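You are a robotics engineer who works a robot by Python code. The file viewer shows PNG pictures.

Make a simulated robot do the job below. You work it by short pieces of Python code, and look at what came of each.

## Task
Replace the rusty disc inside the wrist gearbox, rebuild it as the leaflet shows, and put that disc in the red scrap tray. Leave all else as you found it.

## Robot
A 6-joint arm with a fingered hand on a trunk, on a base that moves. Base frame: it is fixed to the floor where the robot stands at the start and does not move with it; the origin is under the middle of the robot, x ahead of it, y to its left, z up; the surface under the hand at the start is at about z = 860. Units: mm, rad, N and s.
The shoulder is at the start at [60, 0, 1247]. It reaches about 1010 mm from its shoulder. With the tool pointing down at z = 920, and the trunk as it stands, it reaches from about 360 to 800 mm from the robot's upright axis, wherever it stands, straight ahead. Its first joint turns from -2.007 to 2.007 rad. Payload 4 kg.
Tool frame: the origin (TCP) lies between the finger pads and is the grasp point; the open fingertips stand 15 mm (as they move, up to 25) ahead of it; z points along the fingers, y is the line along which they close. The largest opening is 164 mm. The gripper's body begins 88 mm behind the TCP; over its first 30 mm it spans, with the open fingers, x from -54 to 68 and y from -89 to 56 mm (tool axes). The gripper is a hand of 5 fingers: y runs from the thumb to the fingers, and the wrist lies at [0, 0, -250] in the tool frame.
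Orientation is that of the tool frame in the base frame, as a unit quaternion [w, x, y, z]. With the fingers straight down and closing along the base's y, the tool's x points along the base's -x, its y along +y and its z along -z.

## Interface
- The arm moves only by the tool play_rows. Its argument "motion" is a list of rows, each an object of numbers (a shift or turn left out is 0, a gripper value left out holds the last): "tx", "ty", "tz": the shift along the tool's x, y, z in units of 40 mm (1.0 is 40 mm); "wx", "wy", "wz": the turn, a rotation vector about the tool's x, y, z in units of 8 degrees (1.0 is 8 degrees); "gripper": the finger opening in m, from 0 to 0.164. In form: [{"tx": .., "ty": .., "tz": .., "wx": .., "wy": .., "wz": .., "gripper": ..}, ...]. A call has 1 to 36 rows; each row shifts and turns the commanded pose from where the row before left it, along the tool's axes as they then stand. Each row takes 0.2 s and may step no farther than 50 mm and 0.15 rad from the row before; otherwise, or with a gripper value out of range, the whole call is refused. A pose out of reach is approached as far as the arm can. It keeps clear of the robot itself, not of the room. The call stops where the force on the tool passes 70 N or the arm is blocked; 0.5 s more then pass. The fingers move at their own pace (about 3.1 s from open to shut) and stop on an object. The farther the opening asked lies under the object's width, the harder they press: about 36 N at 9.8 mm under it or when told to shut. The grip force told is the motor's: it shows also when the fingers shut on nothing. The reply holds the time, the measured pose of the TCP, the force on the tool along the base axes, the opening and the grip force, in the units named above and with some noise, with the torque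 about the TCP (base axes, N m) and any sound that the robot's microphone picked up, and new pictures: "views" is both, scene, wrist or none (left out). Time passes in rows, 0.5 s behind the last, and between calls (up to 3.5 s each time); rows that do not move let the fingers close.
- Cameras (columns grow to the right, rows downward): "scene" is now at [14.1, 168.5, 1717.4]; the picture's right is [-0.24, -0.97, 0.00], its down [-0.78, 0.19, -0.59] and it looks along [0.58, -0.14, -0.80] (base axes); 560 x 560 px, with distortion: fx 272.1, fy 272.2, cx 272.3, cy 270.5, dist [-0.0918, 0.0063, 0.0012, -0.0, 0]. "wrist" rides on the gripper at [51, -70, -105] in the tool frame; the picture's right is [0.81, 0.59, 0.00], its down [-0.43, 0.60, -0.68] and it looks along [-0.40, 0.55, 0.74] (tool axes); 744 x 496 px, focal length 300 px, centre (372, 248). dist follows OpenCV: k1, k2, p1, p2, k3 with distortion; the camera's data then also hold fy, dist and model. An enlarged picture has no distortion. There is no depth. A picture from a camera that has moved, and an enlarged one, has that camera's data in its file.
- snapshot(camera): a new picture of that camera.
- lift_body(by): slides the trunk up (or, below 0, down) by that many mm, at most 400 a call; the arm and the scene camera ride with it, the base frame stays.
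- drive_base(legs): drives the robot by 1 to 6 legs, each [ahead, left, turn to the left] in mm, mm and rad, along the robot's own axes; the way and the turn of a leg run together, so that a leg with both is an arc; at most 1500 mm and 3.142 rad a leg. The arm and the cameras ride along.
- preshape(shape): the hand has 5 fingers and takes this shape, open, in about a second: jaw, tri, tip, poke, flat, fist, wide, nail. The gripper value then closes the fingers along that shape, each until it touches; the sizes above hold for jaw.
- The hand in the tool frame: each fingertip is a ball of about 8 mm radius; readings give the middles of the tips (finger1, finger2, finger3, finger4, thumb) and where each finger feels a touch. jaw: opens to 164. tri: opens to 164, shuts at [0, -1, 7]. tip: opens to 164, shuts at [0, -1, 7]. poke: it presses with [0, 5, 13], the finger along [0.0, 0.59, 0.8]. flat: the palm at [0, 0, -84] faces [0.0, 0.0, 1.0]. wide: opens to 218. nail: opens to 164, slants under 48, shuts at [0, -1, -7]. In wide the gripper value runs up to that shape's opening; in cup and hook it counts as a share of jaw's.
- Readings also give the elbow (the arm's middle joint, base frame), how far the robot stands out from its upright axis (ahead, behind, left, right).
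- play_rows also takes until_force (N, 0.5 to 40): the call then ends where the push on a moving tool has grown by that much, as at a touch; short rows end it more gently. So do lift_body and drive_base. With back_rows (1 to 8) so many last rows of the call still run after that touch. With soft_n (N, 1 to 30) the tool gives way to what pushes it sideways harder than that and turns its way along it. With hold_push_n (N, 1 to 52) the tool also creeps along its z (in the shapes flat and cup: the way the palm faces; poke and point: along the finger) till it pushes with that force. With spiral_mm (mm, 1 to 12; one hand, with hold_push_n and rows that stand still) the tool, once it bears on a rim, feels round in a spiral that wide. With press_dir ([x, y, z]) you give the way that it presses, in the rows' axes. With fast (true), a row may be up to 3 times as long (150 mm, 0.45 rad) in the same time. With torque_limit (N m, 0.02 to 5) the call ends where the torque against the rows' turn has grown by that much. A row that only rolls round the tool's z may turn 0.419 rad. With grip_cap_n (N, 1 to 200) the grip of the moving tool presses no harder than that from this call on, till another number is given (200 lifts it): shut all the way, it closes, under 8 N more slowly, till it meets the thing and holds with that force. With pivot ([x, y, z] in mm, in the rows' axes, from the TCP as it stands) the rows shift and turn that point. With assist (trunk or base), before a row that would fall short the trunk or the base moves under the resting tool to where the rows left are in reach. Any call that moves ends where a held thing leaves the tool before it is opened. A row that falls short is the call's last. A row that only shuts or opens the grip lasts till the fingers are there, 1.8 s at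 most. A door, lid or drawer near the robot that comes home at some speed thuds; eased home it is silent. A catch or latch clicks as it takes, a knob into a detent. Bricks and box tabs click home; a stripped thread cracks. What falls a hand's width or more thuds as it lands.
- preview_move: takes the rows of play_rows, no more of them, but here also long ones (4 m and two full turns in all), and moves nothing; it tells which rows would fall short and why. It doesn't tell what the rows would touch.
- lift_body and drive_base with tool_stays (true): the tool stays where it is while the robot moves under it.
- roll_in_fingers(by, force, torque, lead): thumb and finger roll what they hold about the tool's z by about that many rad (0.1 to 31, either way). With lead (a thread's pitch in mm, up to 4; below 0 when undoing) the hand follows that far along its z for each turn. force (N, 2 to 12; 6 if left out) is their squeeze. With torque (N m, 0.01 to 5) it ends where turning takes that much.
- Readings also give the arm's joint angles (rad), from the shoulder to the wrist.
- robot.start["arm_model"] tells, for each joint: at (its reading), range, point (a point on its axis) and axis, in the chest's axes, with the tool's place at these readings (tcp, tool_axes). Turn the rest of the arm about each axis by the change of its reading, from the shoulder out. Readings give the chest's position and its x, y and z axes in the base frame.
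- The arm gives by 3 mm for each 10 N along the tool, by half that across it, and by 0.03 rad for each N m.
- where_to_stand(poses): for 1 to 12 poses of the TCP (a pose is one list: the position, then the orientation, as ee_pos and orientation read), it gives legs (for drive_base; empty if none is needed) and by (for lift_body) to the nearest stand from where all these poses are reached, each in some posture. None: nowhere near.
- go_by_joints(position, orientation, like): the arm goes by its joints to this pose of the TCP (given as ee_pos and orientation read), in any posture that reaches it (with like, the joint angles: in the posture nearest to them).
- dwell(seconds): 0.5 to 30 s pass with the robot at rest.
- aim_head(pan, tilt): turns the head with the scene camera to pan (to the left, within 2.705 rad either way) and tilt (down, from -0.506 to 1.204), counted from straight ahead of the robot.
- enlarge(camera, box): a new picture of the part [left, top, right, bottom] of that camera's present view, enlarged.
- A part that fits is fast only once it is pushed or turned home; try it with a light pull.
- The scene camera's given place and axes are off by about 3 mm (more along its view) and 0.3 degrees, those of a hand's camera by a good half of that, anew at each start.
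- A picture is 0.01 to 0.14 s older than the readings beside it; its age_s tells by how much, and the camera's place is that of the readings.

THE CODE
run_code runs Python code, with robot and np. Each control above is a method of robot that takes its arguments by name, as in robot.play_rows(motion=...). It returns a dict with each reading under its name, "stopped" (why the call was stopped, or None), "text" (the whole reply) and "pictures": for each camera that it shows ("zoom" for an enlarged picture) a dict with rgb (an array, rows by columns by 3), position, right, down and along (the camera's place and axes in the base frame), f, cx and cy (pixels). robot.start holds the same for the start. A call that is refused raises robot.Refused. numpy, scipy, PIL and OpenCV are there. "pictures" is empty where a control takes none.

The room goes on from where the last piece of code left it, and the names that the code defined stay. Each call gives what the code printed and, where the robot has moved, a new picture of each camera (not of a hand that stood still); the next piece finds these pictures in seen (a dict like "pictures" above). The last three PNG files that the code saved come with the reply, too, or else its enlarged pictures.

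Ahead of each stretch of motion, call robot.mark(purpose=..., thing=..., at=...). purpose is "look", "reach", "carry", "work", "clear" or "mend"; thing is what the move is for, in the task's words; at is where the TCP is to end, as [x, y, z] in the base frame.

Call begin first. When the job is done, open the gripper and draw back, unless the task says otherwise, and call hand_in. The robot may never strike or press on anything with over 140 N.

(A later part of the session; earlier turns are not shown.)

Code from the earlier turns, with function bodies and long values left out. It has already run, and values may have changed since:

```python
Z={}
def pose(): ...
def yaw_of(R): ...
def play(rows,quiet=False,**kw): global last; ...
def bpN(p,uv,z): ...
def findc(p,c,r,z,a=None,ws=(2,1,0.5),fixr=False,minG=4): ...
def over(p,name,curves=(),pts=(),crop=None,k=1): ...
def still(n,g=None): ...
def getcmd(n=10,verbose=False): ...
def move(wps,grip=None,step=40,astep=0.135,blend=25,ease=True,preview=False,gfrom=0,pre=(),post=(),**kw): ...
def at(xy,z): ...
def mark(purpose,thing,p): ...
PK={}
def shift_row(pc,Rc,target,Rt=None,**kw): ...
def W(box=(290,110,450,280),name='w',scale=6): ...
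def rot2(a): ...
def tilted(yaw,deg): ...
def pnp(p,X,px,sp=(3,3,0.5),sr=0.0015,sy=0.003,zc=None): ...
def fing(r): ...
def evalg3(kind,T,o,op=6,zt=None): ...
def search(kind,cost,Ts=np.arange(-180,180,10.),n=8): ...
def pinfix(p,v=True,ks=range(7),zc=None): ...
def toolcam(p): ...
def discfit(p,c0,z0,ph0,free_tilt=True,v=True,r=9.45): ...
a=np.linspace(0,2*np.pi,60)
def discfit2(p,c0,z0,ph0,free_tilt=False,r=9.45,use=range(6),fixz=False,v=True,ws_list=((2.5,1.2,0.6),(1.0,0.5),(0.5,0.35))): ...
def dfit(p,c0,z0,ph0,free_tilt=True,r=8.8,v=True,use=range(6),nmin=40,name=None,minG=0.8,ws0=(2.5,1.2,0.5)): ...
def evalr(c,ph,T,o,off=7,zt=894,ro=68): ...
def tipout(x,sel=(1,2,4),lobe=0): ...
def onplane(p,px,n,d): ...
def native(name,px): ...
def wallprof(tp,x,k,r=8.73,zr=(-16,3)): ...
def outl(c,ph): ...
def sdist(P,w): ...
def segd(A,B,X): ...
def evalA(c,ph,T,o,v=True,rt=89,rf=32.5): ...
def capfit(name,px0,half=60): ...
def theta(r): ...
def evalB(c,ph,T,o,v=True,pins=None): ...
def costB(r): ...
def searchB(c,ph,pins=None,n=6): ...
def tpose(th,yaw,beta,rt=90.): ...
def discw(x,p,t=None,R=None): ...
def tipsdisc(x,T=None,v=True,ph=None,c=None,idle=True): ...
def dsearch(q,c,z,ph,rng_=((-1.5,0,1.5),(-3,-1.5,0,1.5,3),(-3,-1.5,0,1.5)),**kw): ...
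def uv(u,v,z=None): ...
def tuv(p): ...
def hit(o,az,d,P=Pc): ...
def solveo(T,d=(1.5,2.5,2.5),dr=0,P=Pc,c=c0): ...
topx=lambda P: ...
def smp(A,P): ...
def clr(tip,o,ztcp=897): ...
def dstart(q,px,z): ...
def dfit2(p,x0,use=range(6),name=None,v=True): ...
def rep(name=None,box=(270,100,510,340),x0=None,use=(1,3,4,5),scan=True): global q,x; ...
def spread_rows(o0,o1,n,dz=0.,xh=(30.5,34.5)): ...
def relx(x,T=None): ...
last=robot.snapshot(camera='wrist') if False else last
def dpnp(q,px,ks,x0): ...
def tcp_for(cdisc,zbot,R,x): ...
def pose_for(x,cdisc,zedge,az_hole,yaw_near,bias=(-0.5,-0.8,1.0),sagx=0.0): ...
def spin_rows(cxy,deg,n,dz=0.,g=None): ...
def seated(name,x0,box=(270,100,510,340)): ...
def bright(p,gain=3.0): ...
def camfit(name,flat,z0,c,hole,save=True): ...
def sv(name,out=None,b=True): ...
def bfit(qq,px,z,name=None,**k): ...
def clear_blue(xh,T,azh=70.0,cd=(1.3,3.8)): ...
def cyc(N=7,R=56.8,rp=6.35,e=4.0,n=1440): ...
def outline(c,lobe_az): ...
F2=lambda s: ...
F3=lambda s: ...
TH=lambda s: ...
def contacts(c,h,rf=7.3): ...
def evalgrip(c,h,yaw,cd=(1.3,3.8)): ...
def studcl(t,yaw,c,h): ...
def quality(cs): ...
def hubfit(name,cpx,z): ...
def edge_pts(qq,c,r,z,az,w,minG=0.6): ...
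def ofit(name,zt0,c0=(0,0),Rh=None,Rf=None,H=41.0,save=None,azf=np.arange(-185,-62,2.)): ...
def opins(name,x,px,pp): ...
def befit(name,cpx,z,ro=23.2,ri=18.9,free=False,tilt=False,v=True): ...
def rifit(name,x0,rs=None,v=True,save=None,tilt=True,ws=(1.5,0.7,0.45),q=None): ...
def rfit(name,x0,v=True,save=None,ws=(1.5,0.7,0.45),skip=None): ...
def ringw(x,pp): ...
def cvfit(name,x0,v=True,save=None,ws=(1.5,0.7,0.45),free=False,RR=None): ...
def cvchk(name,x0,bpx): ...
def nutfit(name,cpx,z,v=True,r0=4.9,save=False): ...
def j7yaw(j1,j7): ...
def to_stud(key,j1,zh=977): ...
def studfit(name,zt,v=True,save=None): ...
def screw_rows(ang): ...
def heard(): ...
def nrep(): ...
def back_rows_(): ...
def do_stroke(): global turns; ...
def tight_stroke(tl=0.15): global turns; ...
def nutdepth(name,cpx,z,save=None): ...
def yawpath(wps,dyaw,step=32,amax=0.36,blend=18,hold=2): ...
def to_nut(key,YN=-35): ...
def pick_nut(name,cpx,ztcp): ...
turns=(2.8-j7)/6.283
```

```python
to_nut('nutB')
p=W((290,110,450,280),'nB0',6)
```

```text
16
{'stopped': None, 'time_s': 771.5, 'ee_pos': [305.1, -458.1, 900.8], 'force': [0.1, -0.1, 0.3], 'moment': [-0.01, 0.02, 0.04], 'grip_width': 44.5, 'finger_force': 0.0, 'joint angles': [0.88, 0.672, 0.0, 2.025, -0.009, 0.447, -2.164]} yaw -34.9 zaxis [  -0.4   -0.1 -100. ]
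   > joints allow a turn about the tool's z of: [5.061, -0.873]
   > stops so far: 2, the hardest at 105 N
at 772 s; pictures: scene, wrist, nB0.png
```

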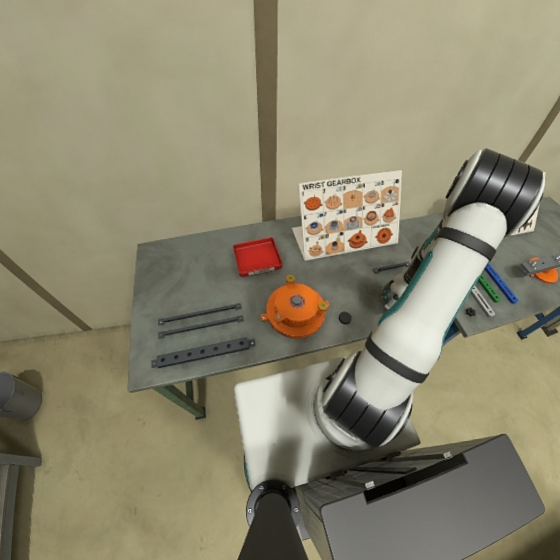

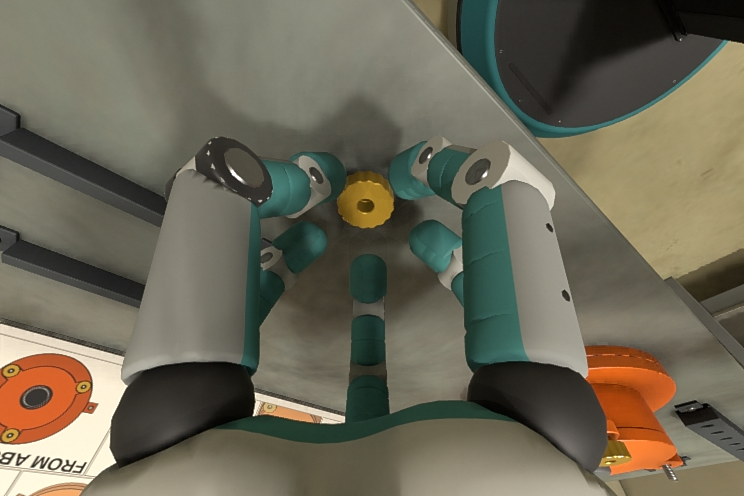

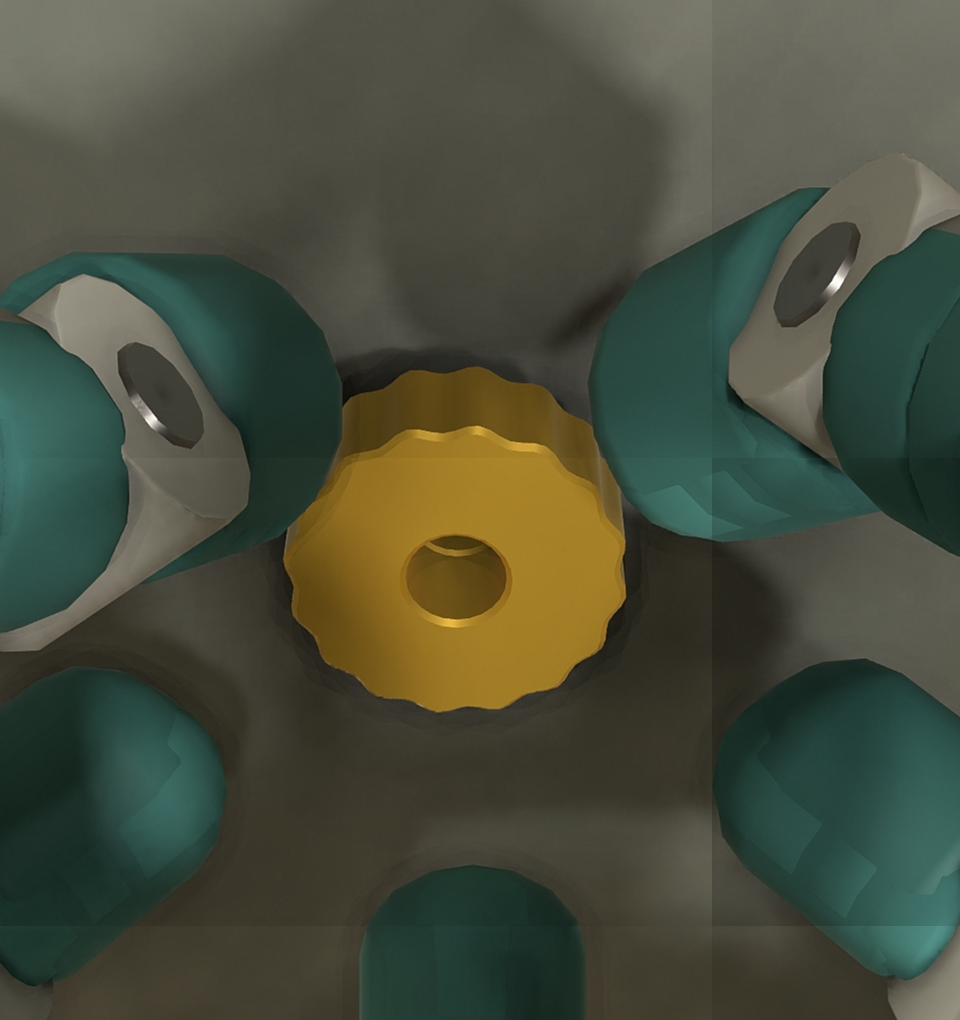

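```python
pc,Rc,_=getcmd(verbose=True)
for zt in (897.5,899,900.5):
    nutfit('nB0',(456,580),900+877.2-zt)
print(pose()[0])
```

```text
cmd [ 304.28 -459.15  897.67] yaw -34.99 z [  -0.15    0.16 -100.  ] rms 0.27 10
nB0 hole [ 0.04 -1.53  4.71] (67, 67, 0.076) rim 14.25 105
nB0 hole [ 0.68 -0.71  4.76] (68, 68, 0.084) rim 14.42 105
nB0 hole [1.33 0.12 4.81] (67, 67, 0.082) rim 14.59 105
[ 305.1 -458.1  900.8]
at 772 s; pictures: scene, wrist
```

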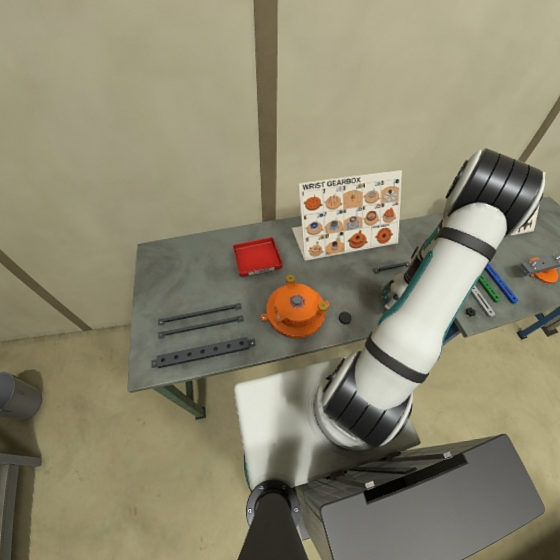

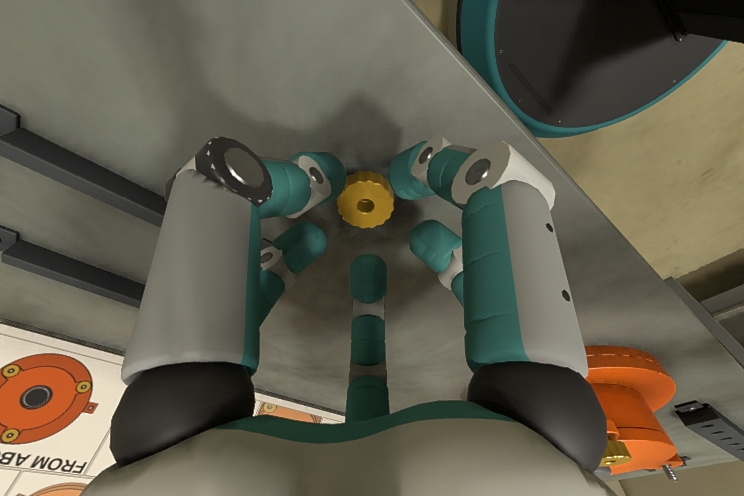

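```python
pick_nut('nB0',(456,580),898.8)
p=W((290,110,450,280),'nB1',6)
```

```text
nB0 hole [ 0.6  -0.82  4.75] (66, 66, 0.077) rim 14.4 105
shift [-0.3  -1.27]
{'stopped': None, 'time_s': 772.8, 'ee_pos': [303.6, -460.0, 878.3], 'force': [-0.4, 0.8, -1.2], 'moment': [0.04, -0.03, 0.01], 'grip_width': 44.5, 'finger_force': 0.1, 'joint angles': [0.883, 0.73, 0.0, 2.002, -0.009, 0.41, -2.166]} yaw -34.9 zaxis [  -0.4    0.1 -100. ]
   > joints allow a turn about the tool's z of: [5.061, -0.873]
   > stops so far: 2, the hardest at 105 N
stop None t 774.1 [303.7, -460.0, 878.5] F [ 0.11 -0.37  0.43] M [0.02, -0.04, 0.02] w 22.4 j7 -2.166 [] (array([-0.4 ,  1.47, 14.84]), np.float64(6.68))
at 774 s; pictures: scene, wrist, nB1.png
```

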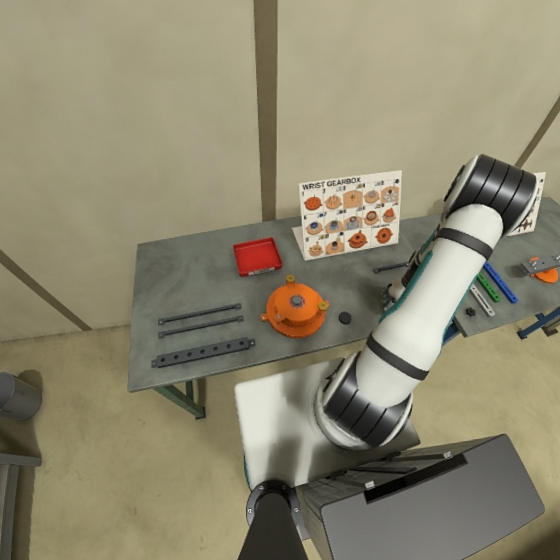

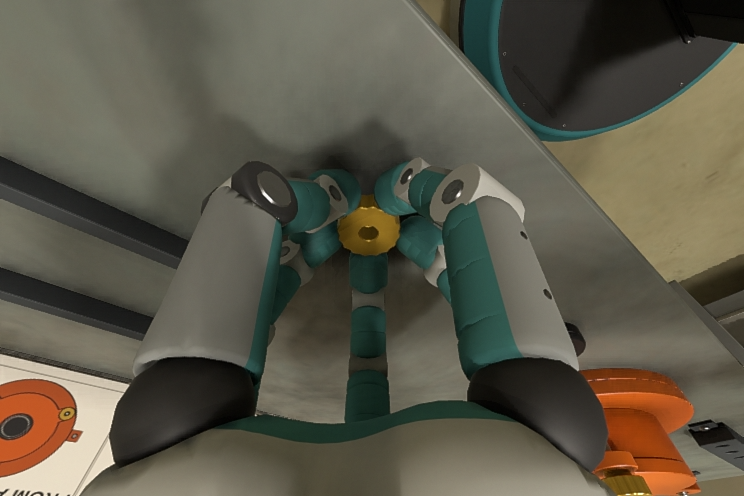

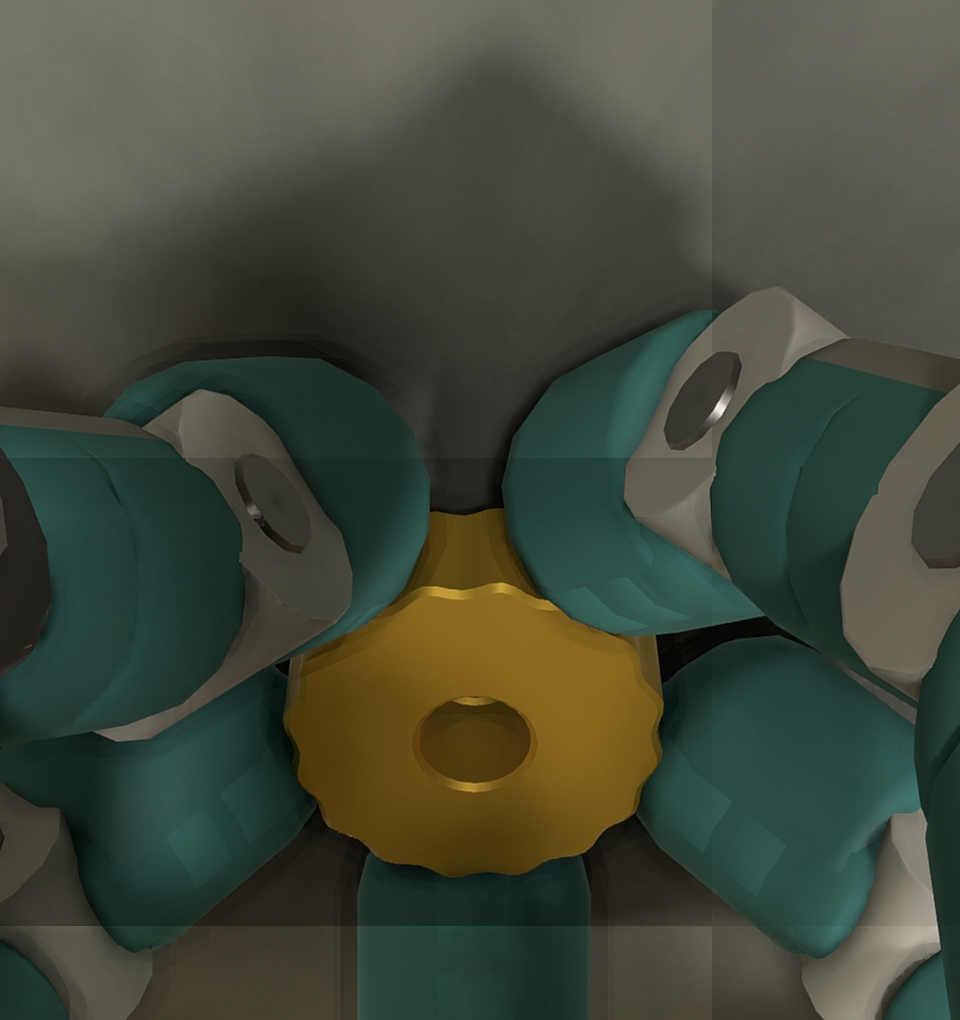

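```python
to_stud('B',-0.137)
p=W((290,110,450,280),'nB2',6)
nutfit('nB2',(474,743),899.8)
studfit('nB2',977,save='nB2s')
getcmd(verbose=True);
```

```text
{'stopped': None, 'time_s': 779.6, 'ee_pos': [471.8, -82.2, 978.8], 'force': [-0.6, 0.4, -1.6], 'moment': [0.0, 0.01, 0.01], 'grip_width': 22.7, 'finger_force': 9.8, 'joint angles': [-0.159, 0.251, 0.0, 2.456, 0.007, 0.435, -2.782]} yaw 59.2 zaxis [   0.2    0.1 -100. ]
   > touch: [[12.6, -3.8, 6.0], [9.3, 12.9, 7.4], [-8.9, 13.2, 7.2], [-13.9, -3.2, 7.0], [-1.3, -12.9, 6.4]]
   > joints allow a turn about the tool's z of: [5.76, -0.175]
   > stops so far: 2, the hardest at 105 N
[[12.6, -3.8, 6.0], [9.3, 12.9, 7.4], [-8.9, 13.2, 7.2], [-13.9, -3.2, 7.0], [-1.3, -12.9, 6.4]]
nB2 hole [-0.31  0.73  4.74] (67, 67, 0.068) rim 14.11 90
nB2 stud [  1.22  -0.47 976.95] top at [ 1.23 -0.47] [28, 20] 0.033
cmd [472.79 -80.95 977.32] yaw 59.13 z [   0.08    0.2  -100.  ] rms 0.26 10
at 780 s; pictures: scene, wrist, nB2.png, nB2s.png
```

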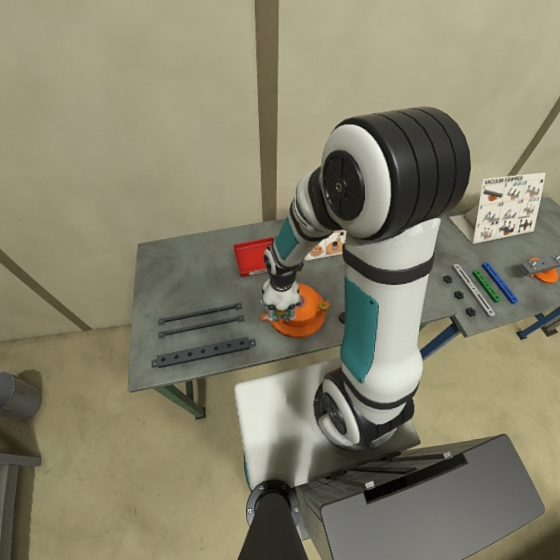

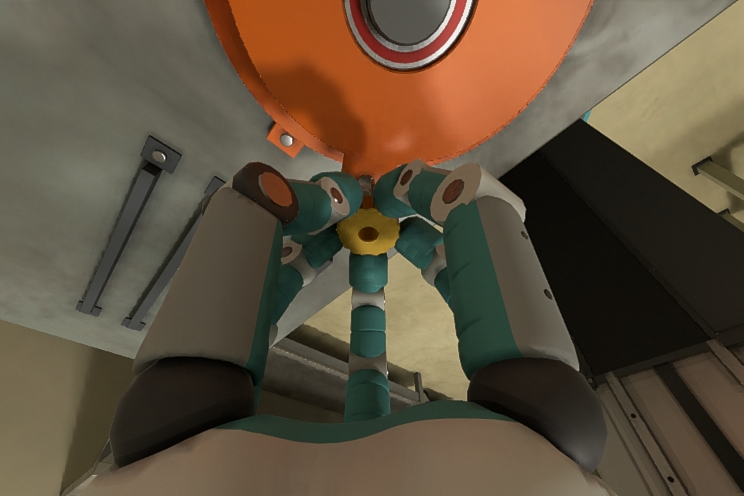

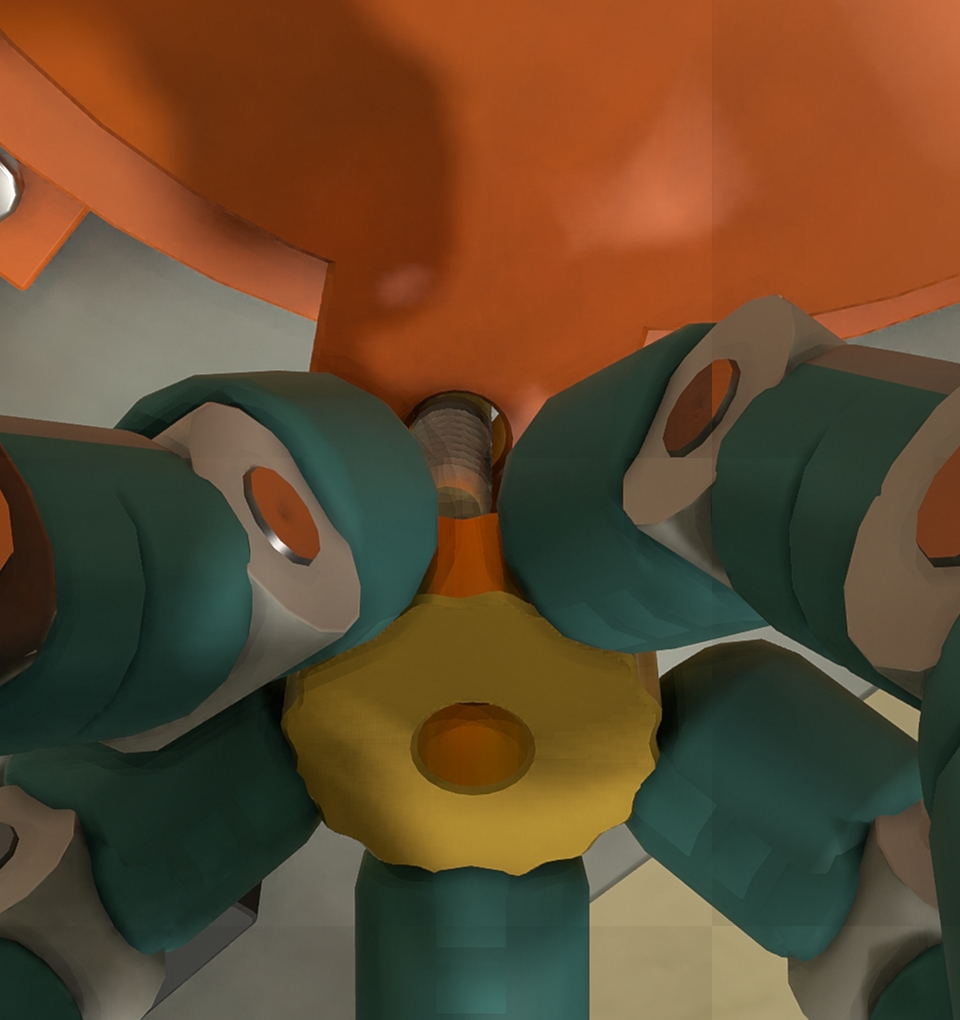

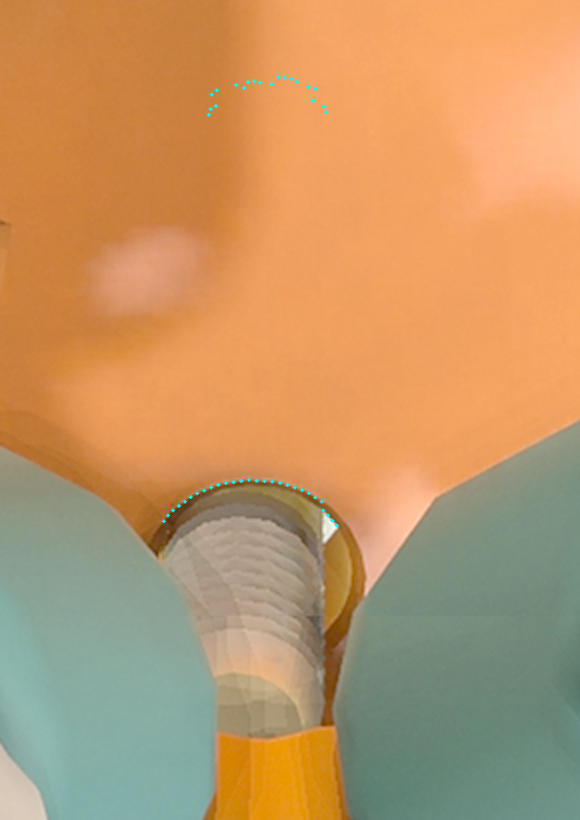

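```python
p=Z['nB2'];qq=bright(toolcam(p))
for zt in (977,978.5):
    z=900+944-zt
    c=bpN(qq,np.array([446,487.5]),z);c2=c[:2]+2.96*np.array([0.59,0.81])
    xx,uvv,qo=findc(qq,np.r_[c2,z],2.96,z,a=np.arange(-160,-50,4.),ws=(0.5,0.35,0.25),minG=0.2,fixr=True)
    print(zt,c2,xx,qo,'lat',xx[:2]@[0.81,-0.59],'along',xx[:2]@[0.59,0.81])
    r=bpN(qq,np.array([491.5,470.]),z-3);print('right edge lat',r[:2]@[0.81,-0.59])
print('nut lat',np.array([-0.31,0.73])@[0.81,-0.59],'along',np.array([-0.31,0.73])@[0.59,0.81])
over(qq,'nB2t',pts=[uvv],curves=[np.c_[xx[:2]+r_*np.c_[np.cos(a),np.sin(a)],0*a+z-d_] for r_,d_ in ((2.96,0),(4,1.5),(4,10))],crop=(380,370,560,560),k=4)
```

```text
977 [ 1.8  -0.88] [ 1.65 -0.95  2.96] (19, 19, 0.057) lat 1.8990236193113135 along 0.20808374728902332
right edge lat -2.1020943290681
978.5 [ 2.39 -0.15] [ 2.25 -0.23  2.96] (20, 20, 0.06) lat 1.9590563025187941 along 1.136444623776609
right edge lat -2.1003231722017324
nut lat -0.6818 along 0.40840000000000004
at 780 s; pictures: nB2t.png
```

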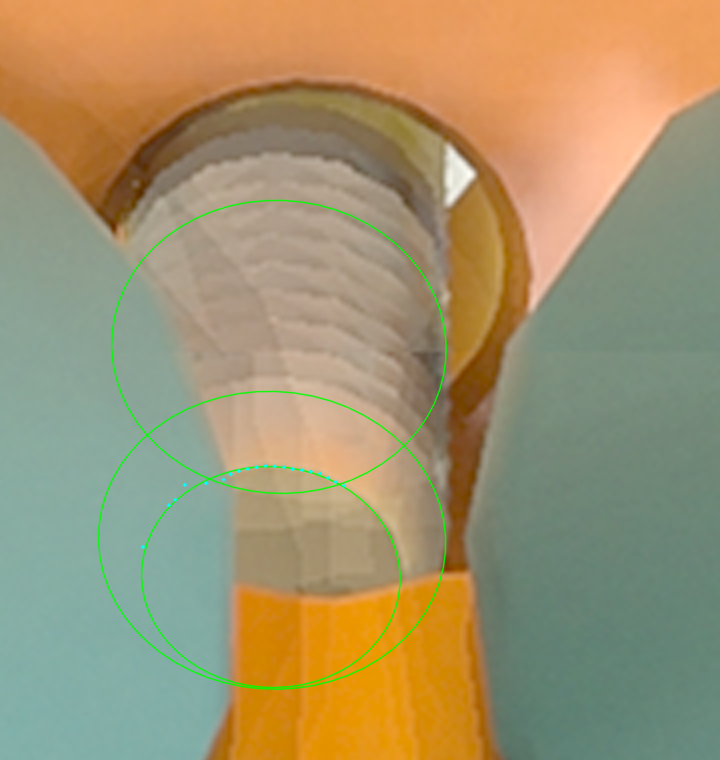

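```python
pc,Rc,_=getcmd()
t2=pc[:2]+rot2(yaw_of(Rc))@(2.3*np.array([0.81,-0.59])+0.2*np.array([0.59,0.81]))
print(t2)
move([(at(t2,966),Rc)],step=5,blend=0,until_force=3)
p=W((290,110,450,280),'nB3',6)
nutfit('nB3',(474,745),899.8)
qq=bright(toolcam(p))
```

```text
[474.99 -79.98]
{'stopped': None, 'time_s': 780.8, 'ee_pos': [474.6, -80.5, 965.8], 'force': [0.6, -0.1, -1.1], 'moment': [0.01, -0.01, 0.0], 'grip_width': 22.7, 'finger_force': 9.8, 'joint angles': [-0.168, 0.293, 0.0, 2.445, 0.005, 0.403, -2.773]} yaw 59.2 zaxis [   0.2    0.1 -100. ]
   > touch: [[12.9, -3.4, 5.9], [9.0, 11.7, 6.6], [-9.4, 13.0, 6.5], [-13.9, -3.4, 7.4], [-1.0, -13.4, 6.6]]
   > joints allow a turn about the tool's z of: [5.76, -0.175]
   > stops so far: 2, the hardest at 105 N
nB3 hole [-0.31  0.75  4.72] (71, 71, 0.079) rim 14.13 89
at 781 s; pictures: scene, wrist, nB3.png
```

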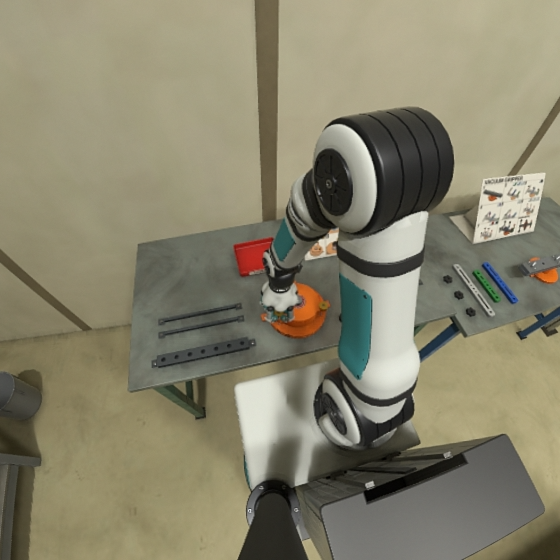

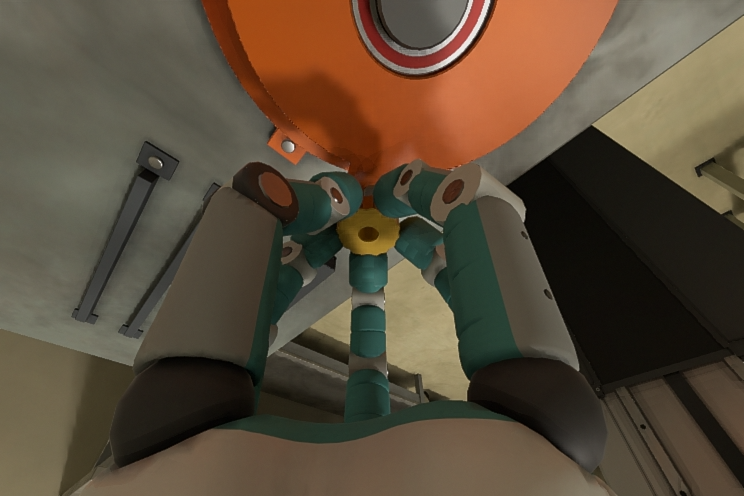

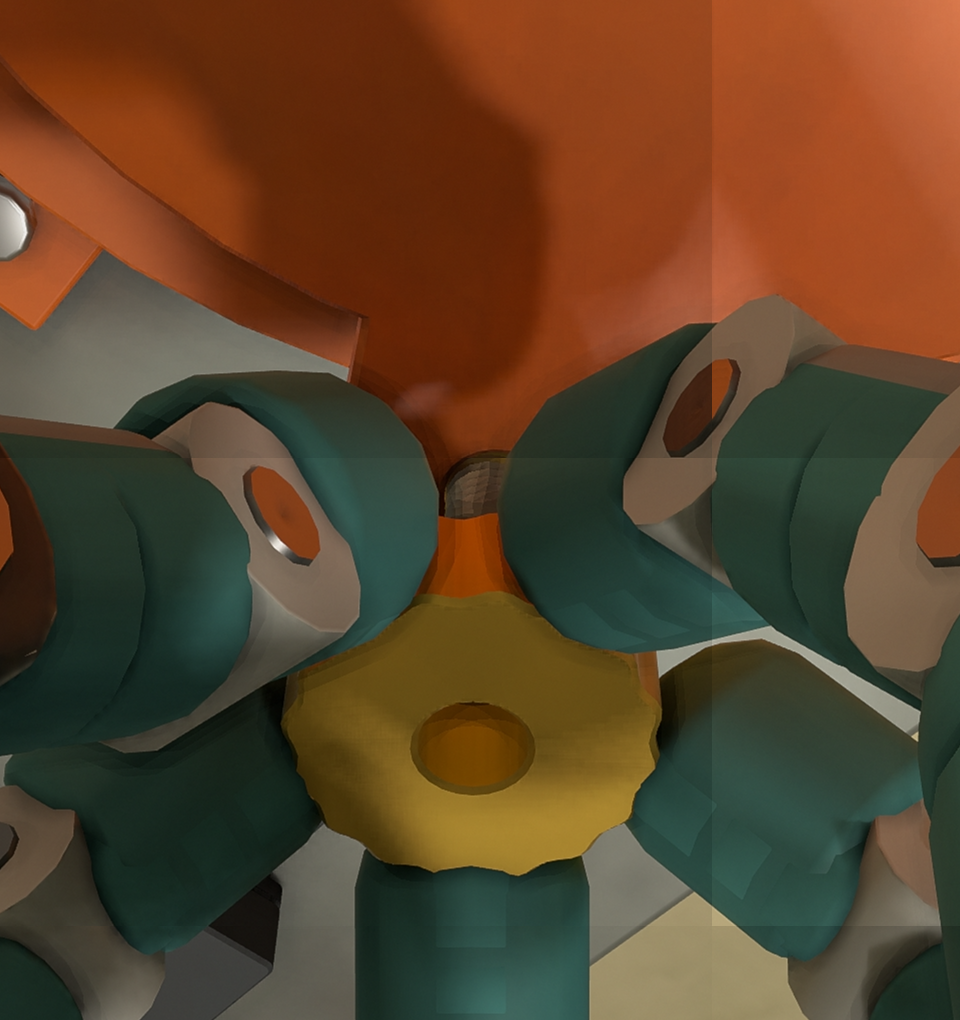

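```python
r=bpN(qq,np.array([446,500.]),900+931.5-966);print('left edge lat',r[:2]@[0.81,-0.59],'-> centre',r[:2]@[0.81,-0.59]-4.0)
studfit('nB3',966,save='nB3s')
print(pose()[0],getcmd()[0])
```

```text
left edge lat 2.0457113723357976 -> centre -1.9542886276642024
nB3 stud [ -0.12   0.78 965.82] top at [-0.08  0.79] [18, 17] 0.212
[474.6 -80.5 965.8] [474.87 -80.23 965.98]
at 781 s; pictures: scene, wrist, nB3s.png
```

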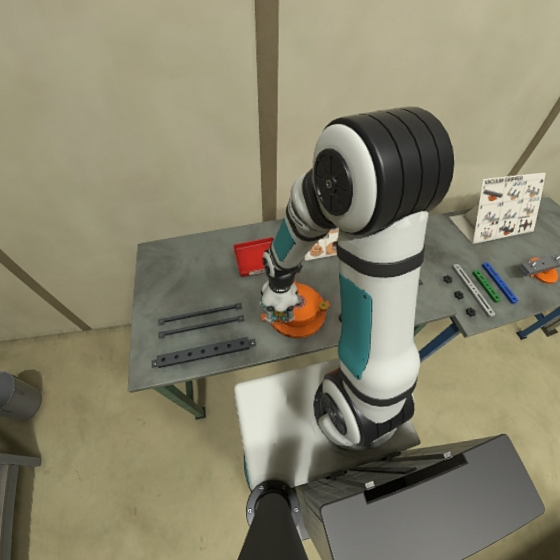

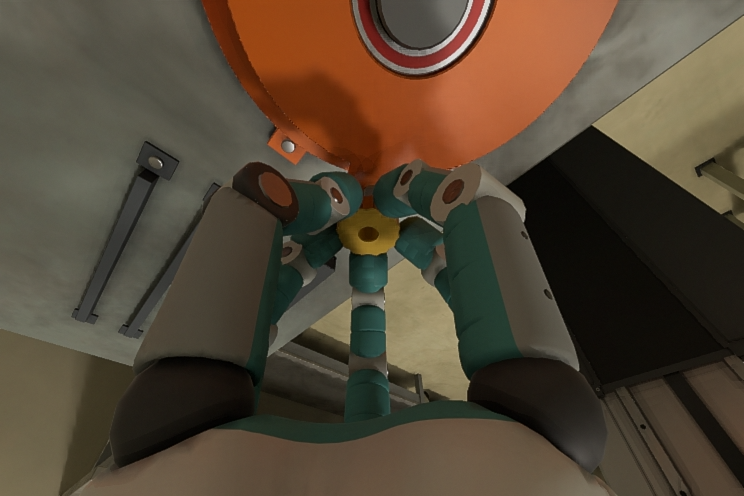

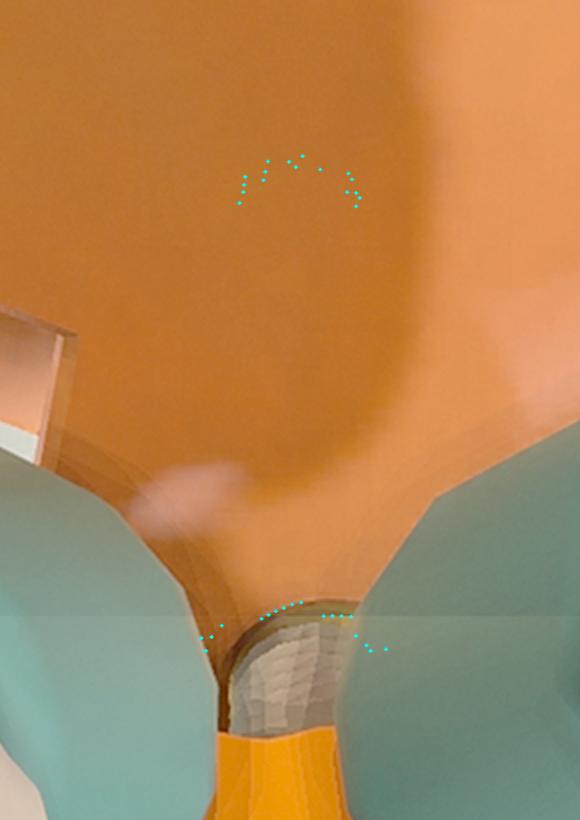

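```python
pc,Rc,_=getcmd()
t2=pc[:2]+rot2(yaw_of(Rc))@(-1.25*np.array([0.81,-0.59]))
move([(at(t2,963.5),Rc),(at(t2,947),Rc)],step=3.6,blend=0,until_force=3,post=still(2))
nrep()
p=W((290,110,450,280),'nB4',6)
getcmd(verbose=True);
```

```text
{'stopped': "stopped in row 6: the force on the tool changed by as much as was asked; the commanded pose now lies on the row's line, as far along as the tool got", 'time_s': 782.6, 'ee_pos': [474.1, -81.0, 953.1], 'force': [-0.6, -1.2, -0.2], 'moment': [-0.03, -0.05, -0.01], 'grip_width': 23.2, 'finger_force': 9.7, 'joint angles': [-0.166, 0.332, 0.0, 2.443, 0.005, 0.365, -2.773]} yaw 59.2 zaxis [   0.2    0.1 -100. ]
   > touch: [[12.9, -3.9, 5.4], [9.5, 12.0, 6.9], [-8.7, 12.2, 6.2], [-14.8, -4.1, 7.3], [-1.2, -13.4, 5.7]]
   > joints allow a turn about the tool's z of: [5.76, -0.175]
   > stops so far: 2, the hardest at 105 N
   > stopped in row 6: the force on the tool changed by as much as was asked; the commanded pose now lies on the row's line, as far along as the tool got
stop stopped in row 6: the force on the tool changed by as much as was asked; the commanded pose now lies on the row's line, as far along as the tool got t 782.6 [474.1, -81.0, 953.1] F [-0.6 -1.2 -0.2] M [-0.03, -0.05, -0.01] w 23.2 j7 -2.773 [] (array([-0.62,  0.94, 14.53]), np.float64(6.3))
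cmd [473.66 -80.74 953.19] yaw 59.28 z [   0.18   -0.19 -100.  ] rms 0.28 10
at 783 s; pictures: scene, wrist, nB4.png
```

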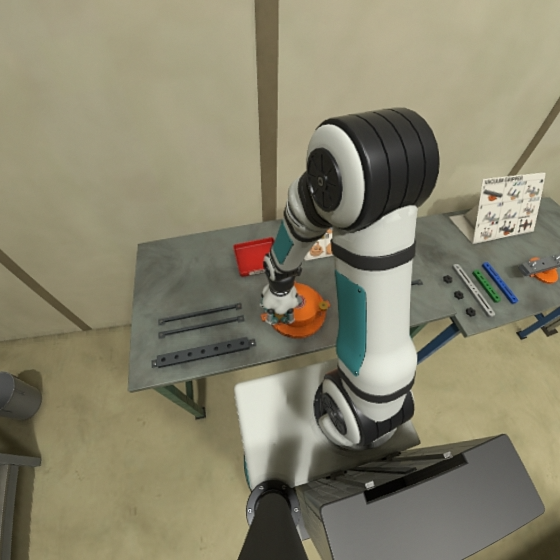

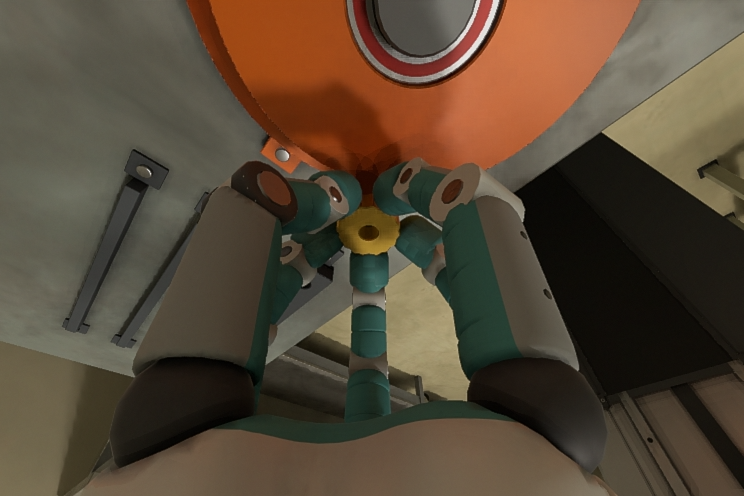

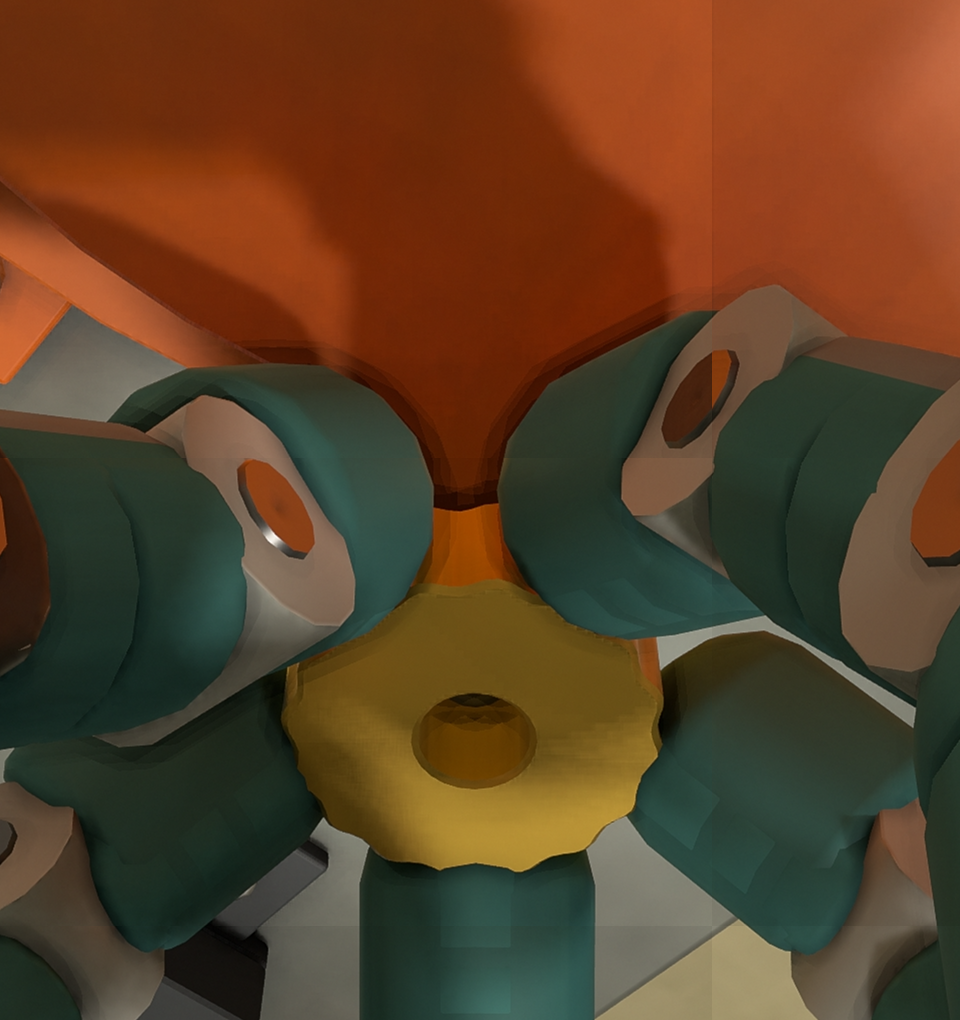

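```python
pc,Rc,_=getcmd();j7=last['joint angles'][6]
mark('work','thumb nut',at(pc,946))
play([shift_row(pc,Rc,at(pc[:2]+[-0.2,-0.4],pc[2]-1.2),Rc)]+screw_rows(2.8-j7)+still(2),quiet=True);turns=(2.8-j7)/6.283;nrep()
p=W((290,110,450,280),'nB5',6)
```

```text
stop None t 786.6 [474.7, -80.5, 951.4] F [1.31 3.92 3.26] M [0.06, 0.01, 0.0] w 22.2 j7 2.798 [] (array([-0.01,  0.59, 14.76]), np.float64(6.42))
at 787 s; pictures: scene, wrist, nB5.png
```

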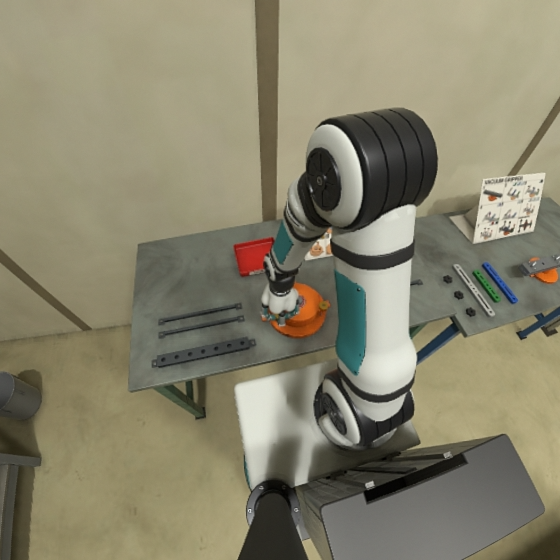

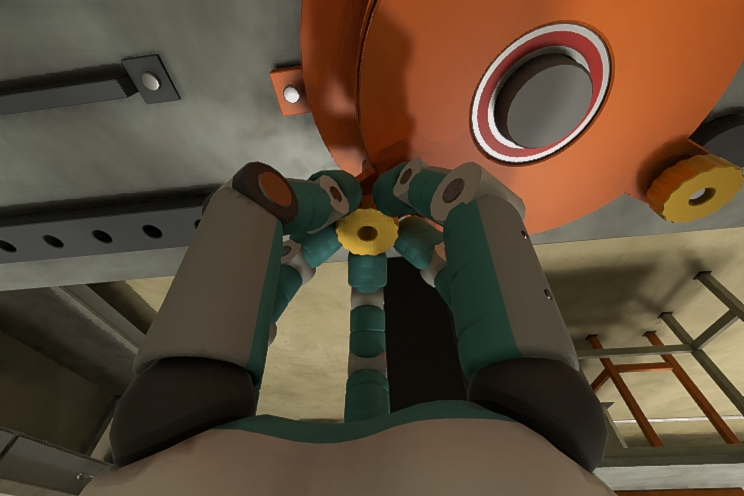

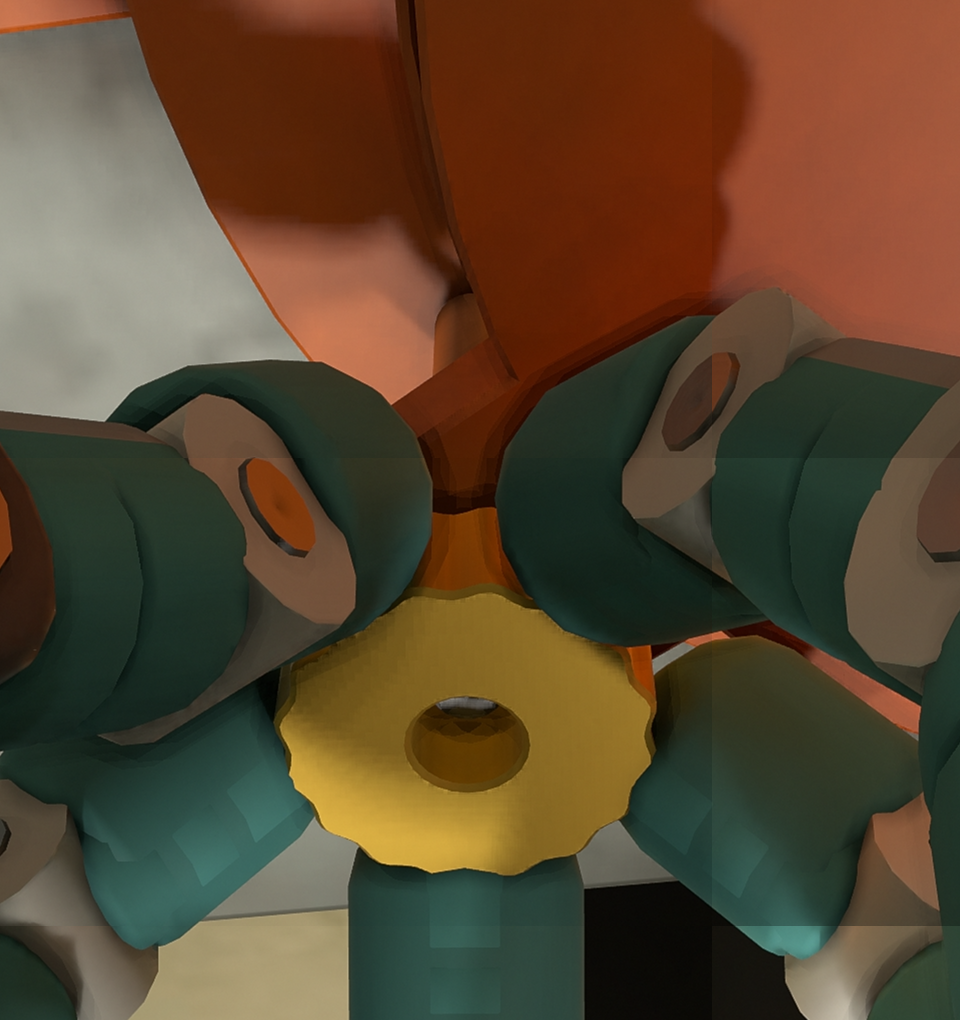

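```python
pc,Rc,_=getcmd()
rows=back_rows_();r0=shift_row(pc,Rc,at(pc[:2]+[0.15,0.6],pc[2]),Rc);r0.update(rows[0])
rows=[rows[0]]+rows[1:]
# fold the small centring shift into the first unwinding row
for k in ('tx','ty'): rows[1][k]=r0.get(k,0.)
play(rows+screw_rows(5.6)+still(2),quiet=True,grip_cap_n=10);turns+=5.6/6.283;nrep()
do_stroke()
p=W((290,110,450,280),'nB6',6)
```

```text
stop None t 795.5 [473.4, -80.8, 948.9] F [-2.    1.16  0.2 ] M [0.01, 0.02, 0.02] w 24.3 j7 2.805 [] (array([-0.24,  0.12, 14.7 ]), np.float64(6.339999999999999))
turns 2.67 stop None t 804.7 [473.8, -79.2, 948.4] F [-1.47  0.89 -0.31] M [0.03, 0.05, 0.04] w 24.4 j7 2.803 [] (array([-0.36,  0.71, 14.4 ]), np.float64(6.12))
at 805 s; pictures: scene, wrist, nB6.png
```

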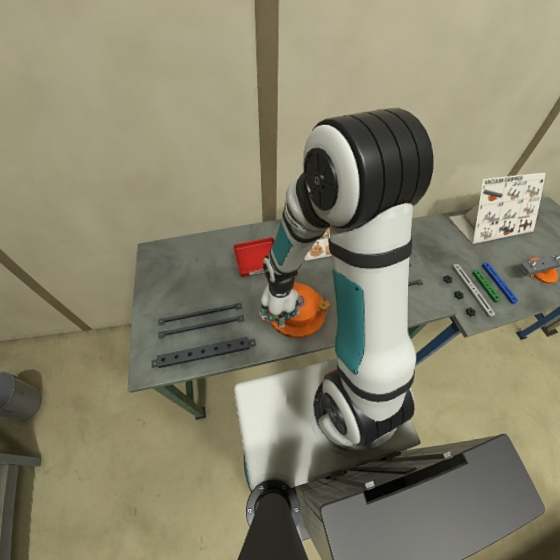

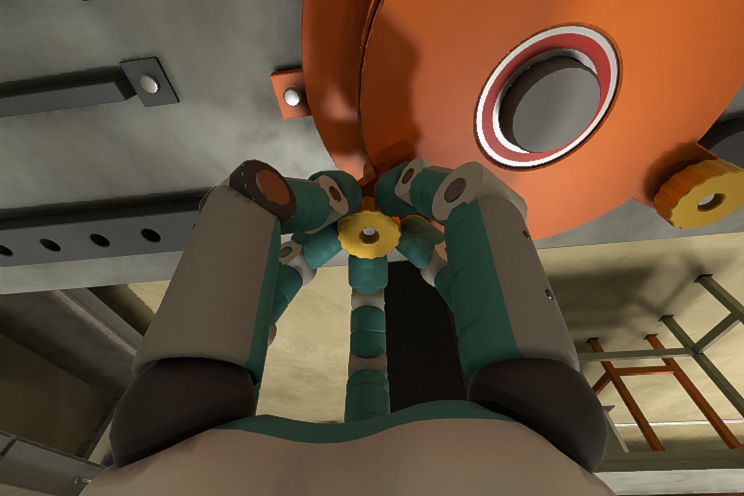

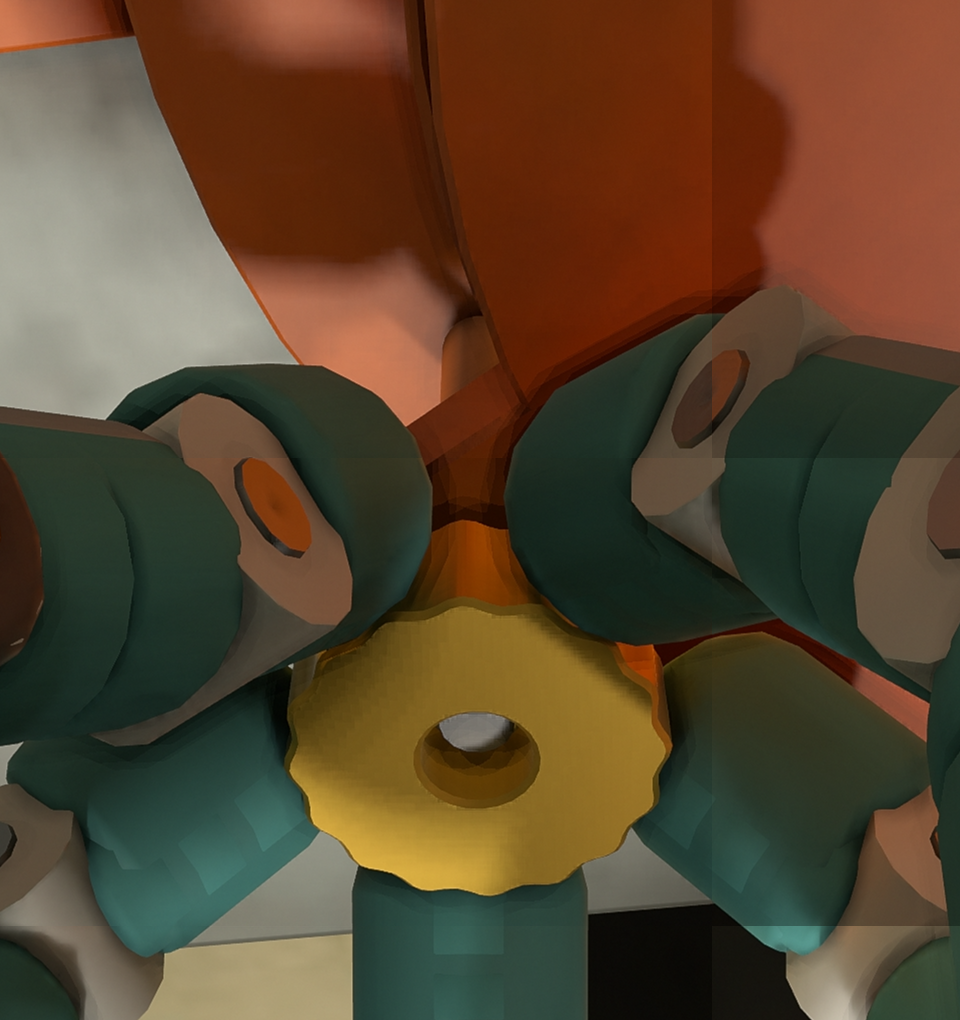

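```python
tight_stroke(0.15)
if last['stopped'] is None: tight_stroke(0.15)
p=W((290,110,450,280),'nB7',6)
```

```text
turns 3.56 stop None t 814.1 [474.5, -80.6, 946.9] F [-1.96  1.44 -0.13] M [0.05, 0.03, 0.03] w 23.2 j7 2.791 [] (array([ 0.44,  0.17, 14.3 ]), np.float64(5.82))
turns 4.35 stop stopped in row 15: the torque grew by the amount asked; the commanded pose is now the measured one t 823.0 [473.5, -81.0, 944.6] F [ 0.6 -3.8  0.7] M [0.04, 0.04, 0.18] w 24.5 j7 2.206 [] (array([-2.15, -0.6 , 14.67]), np.float64(5.0))
at 823 s; pictures: scene, wrist, nB7.png
```

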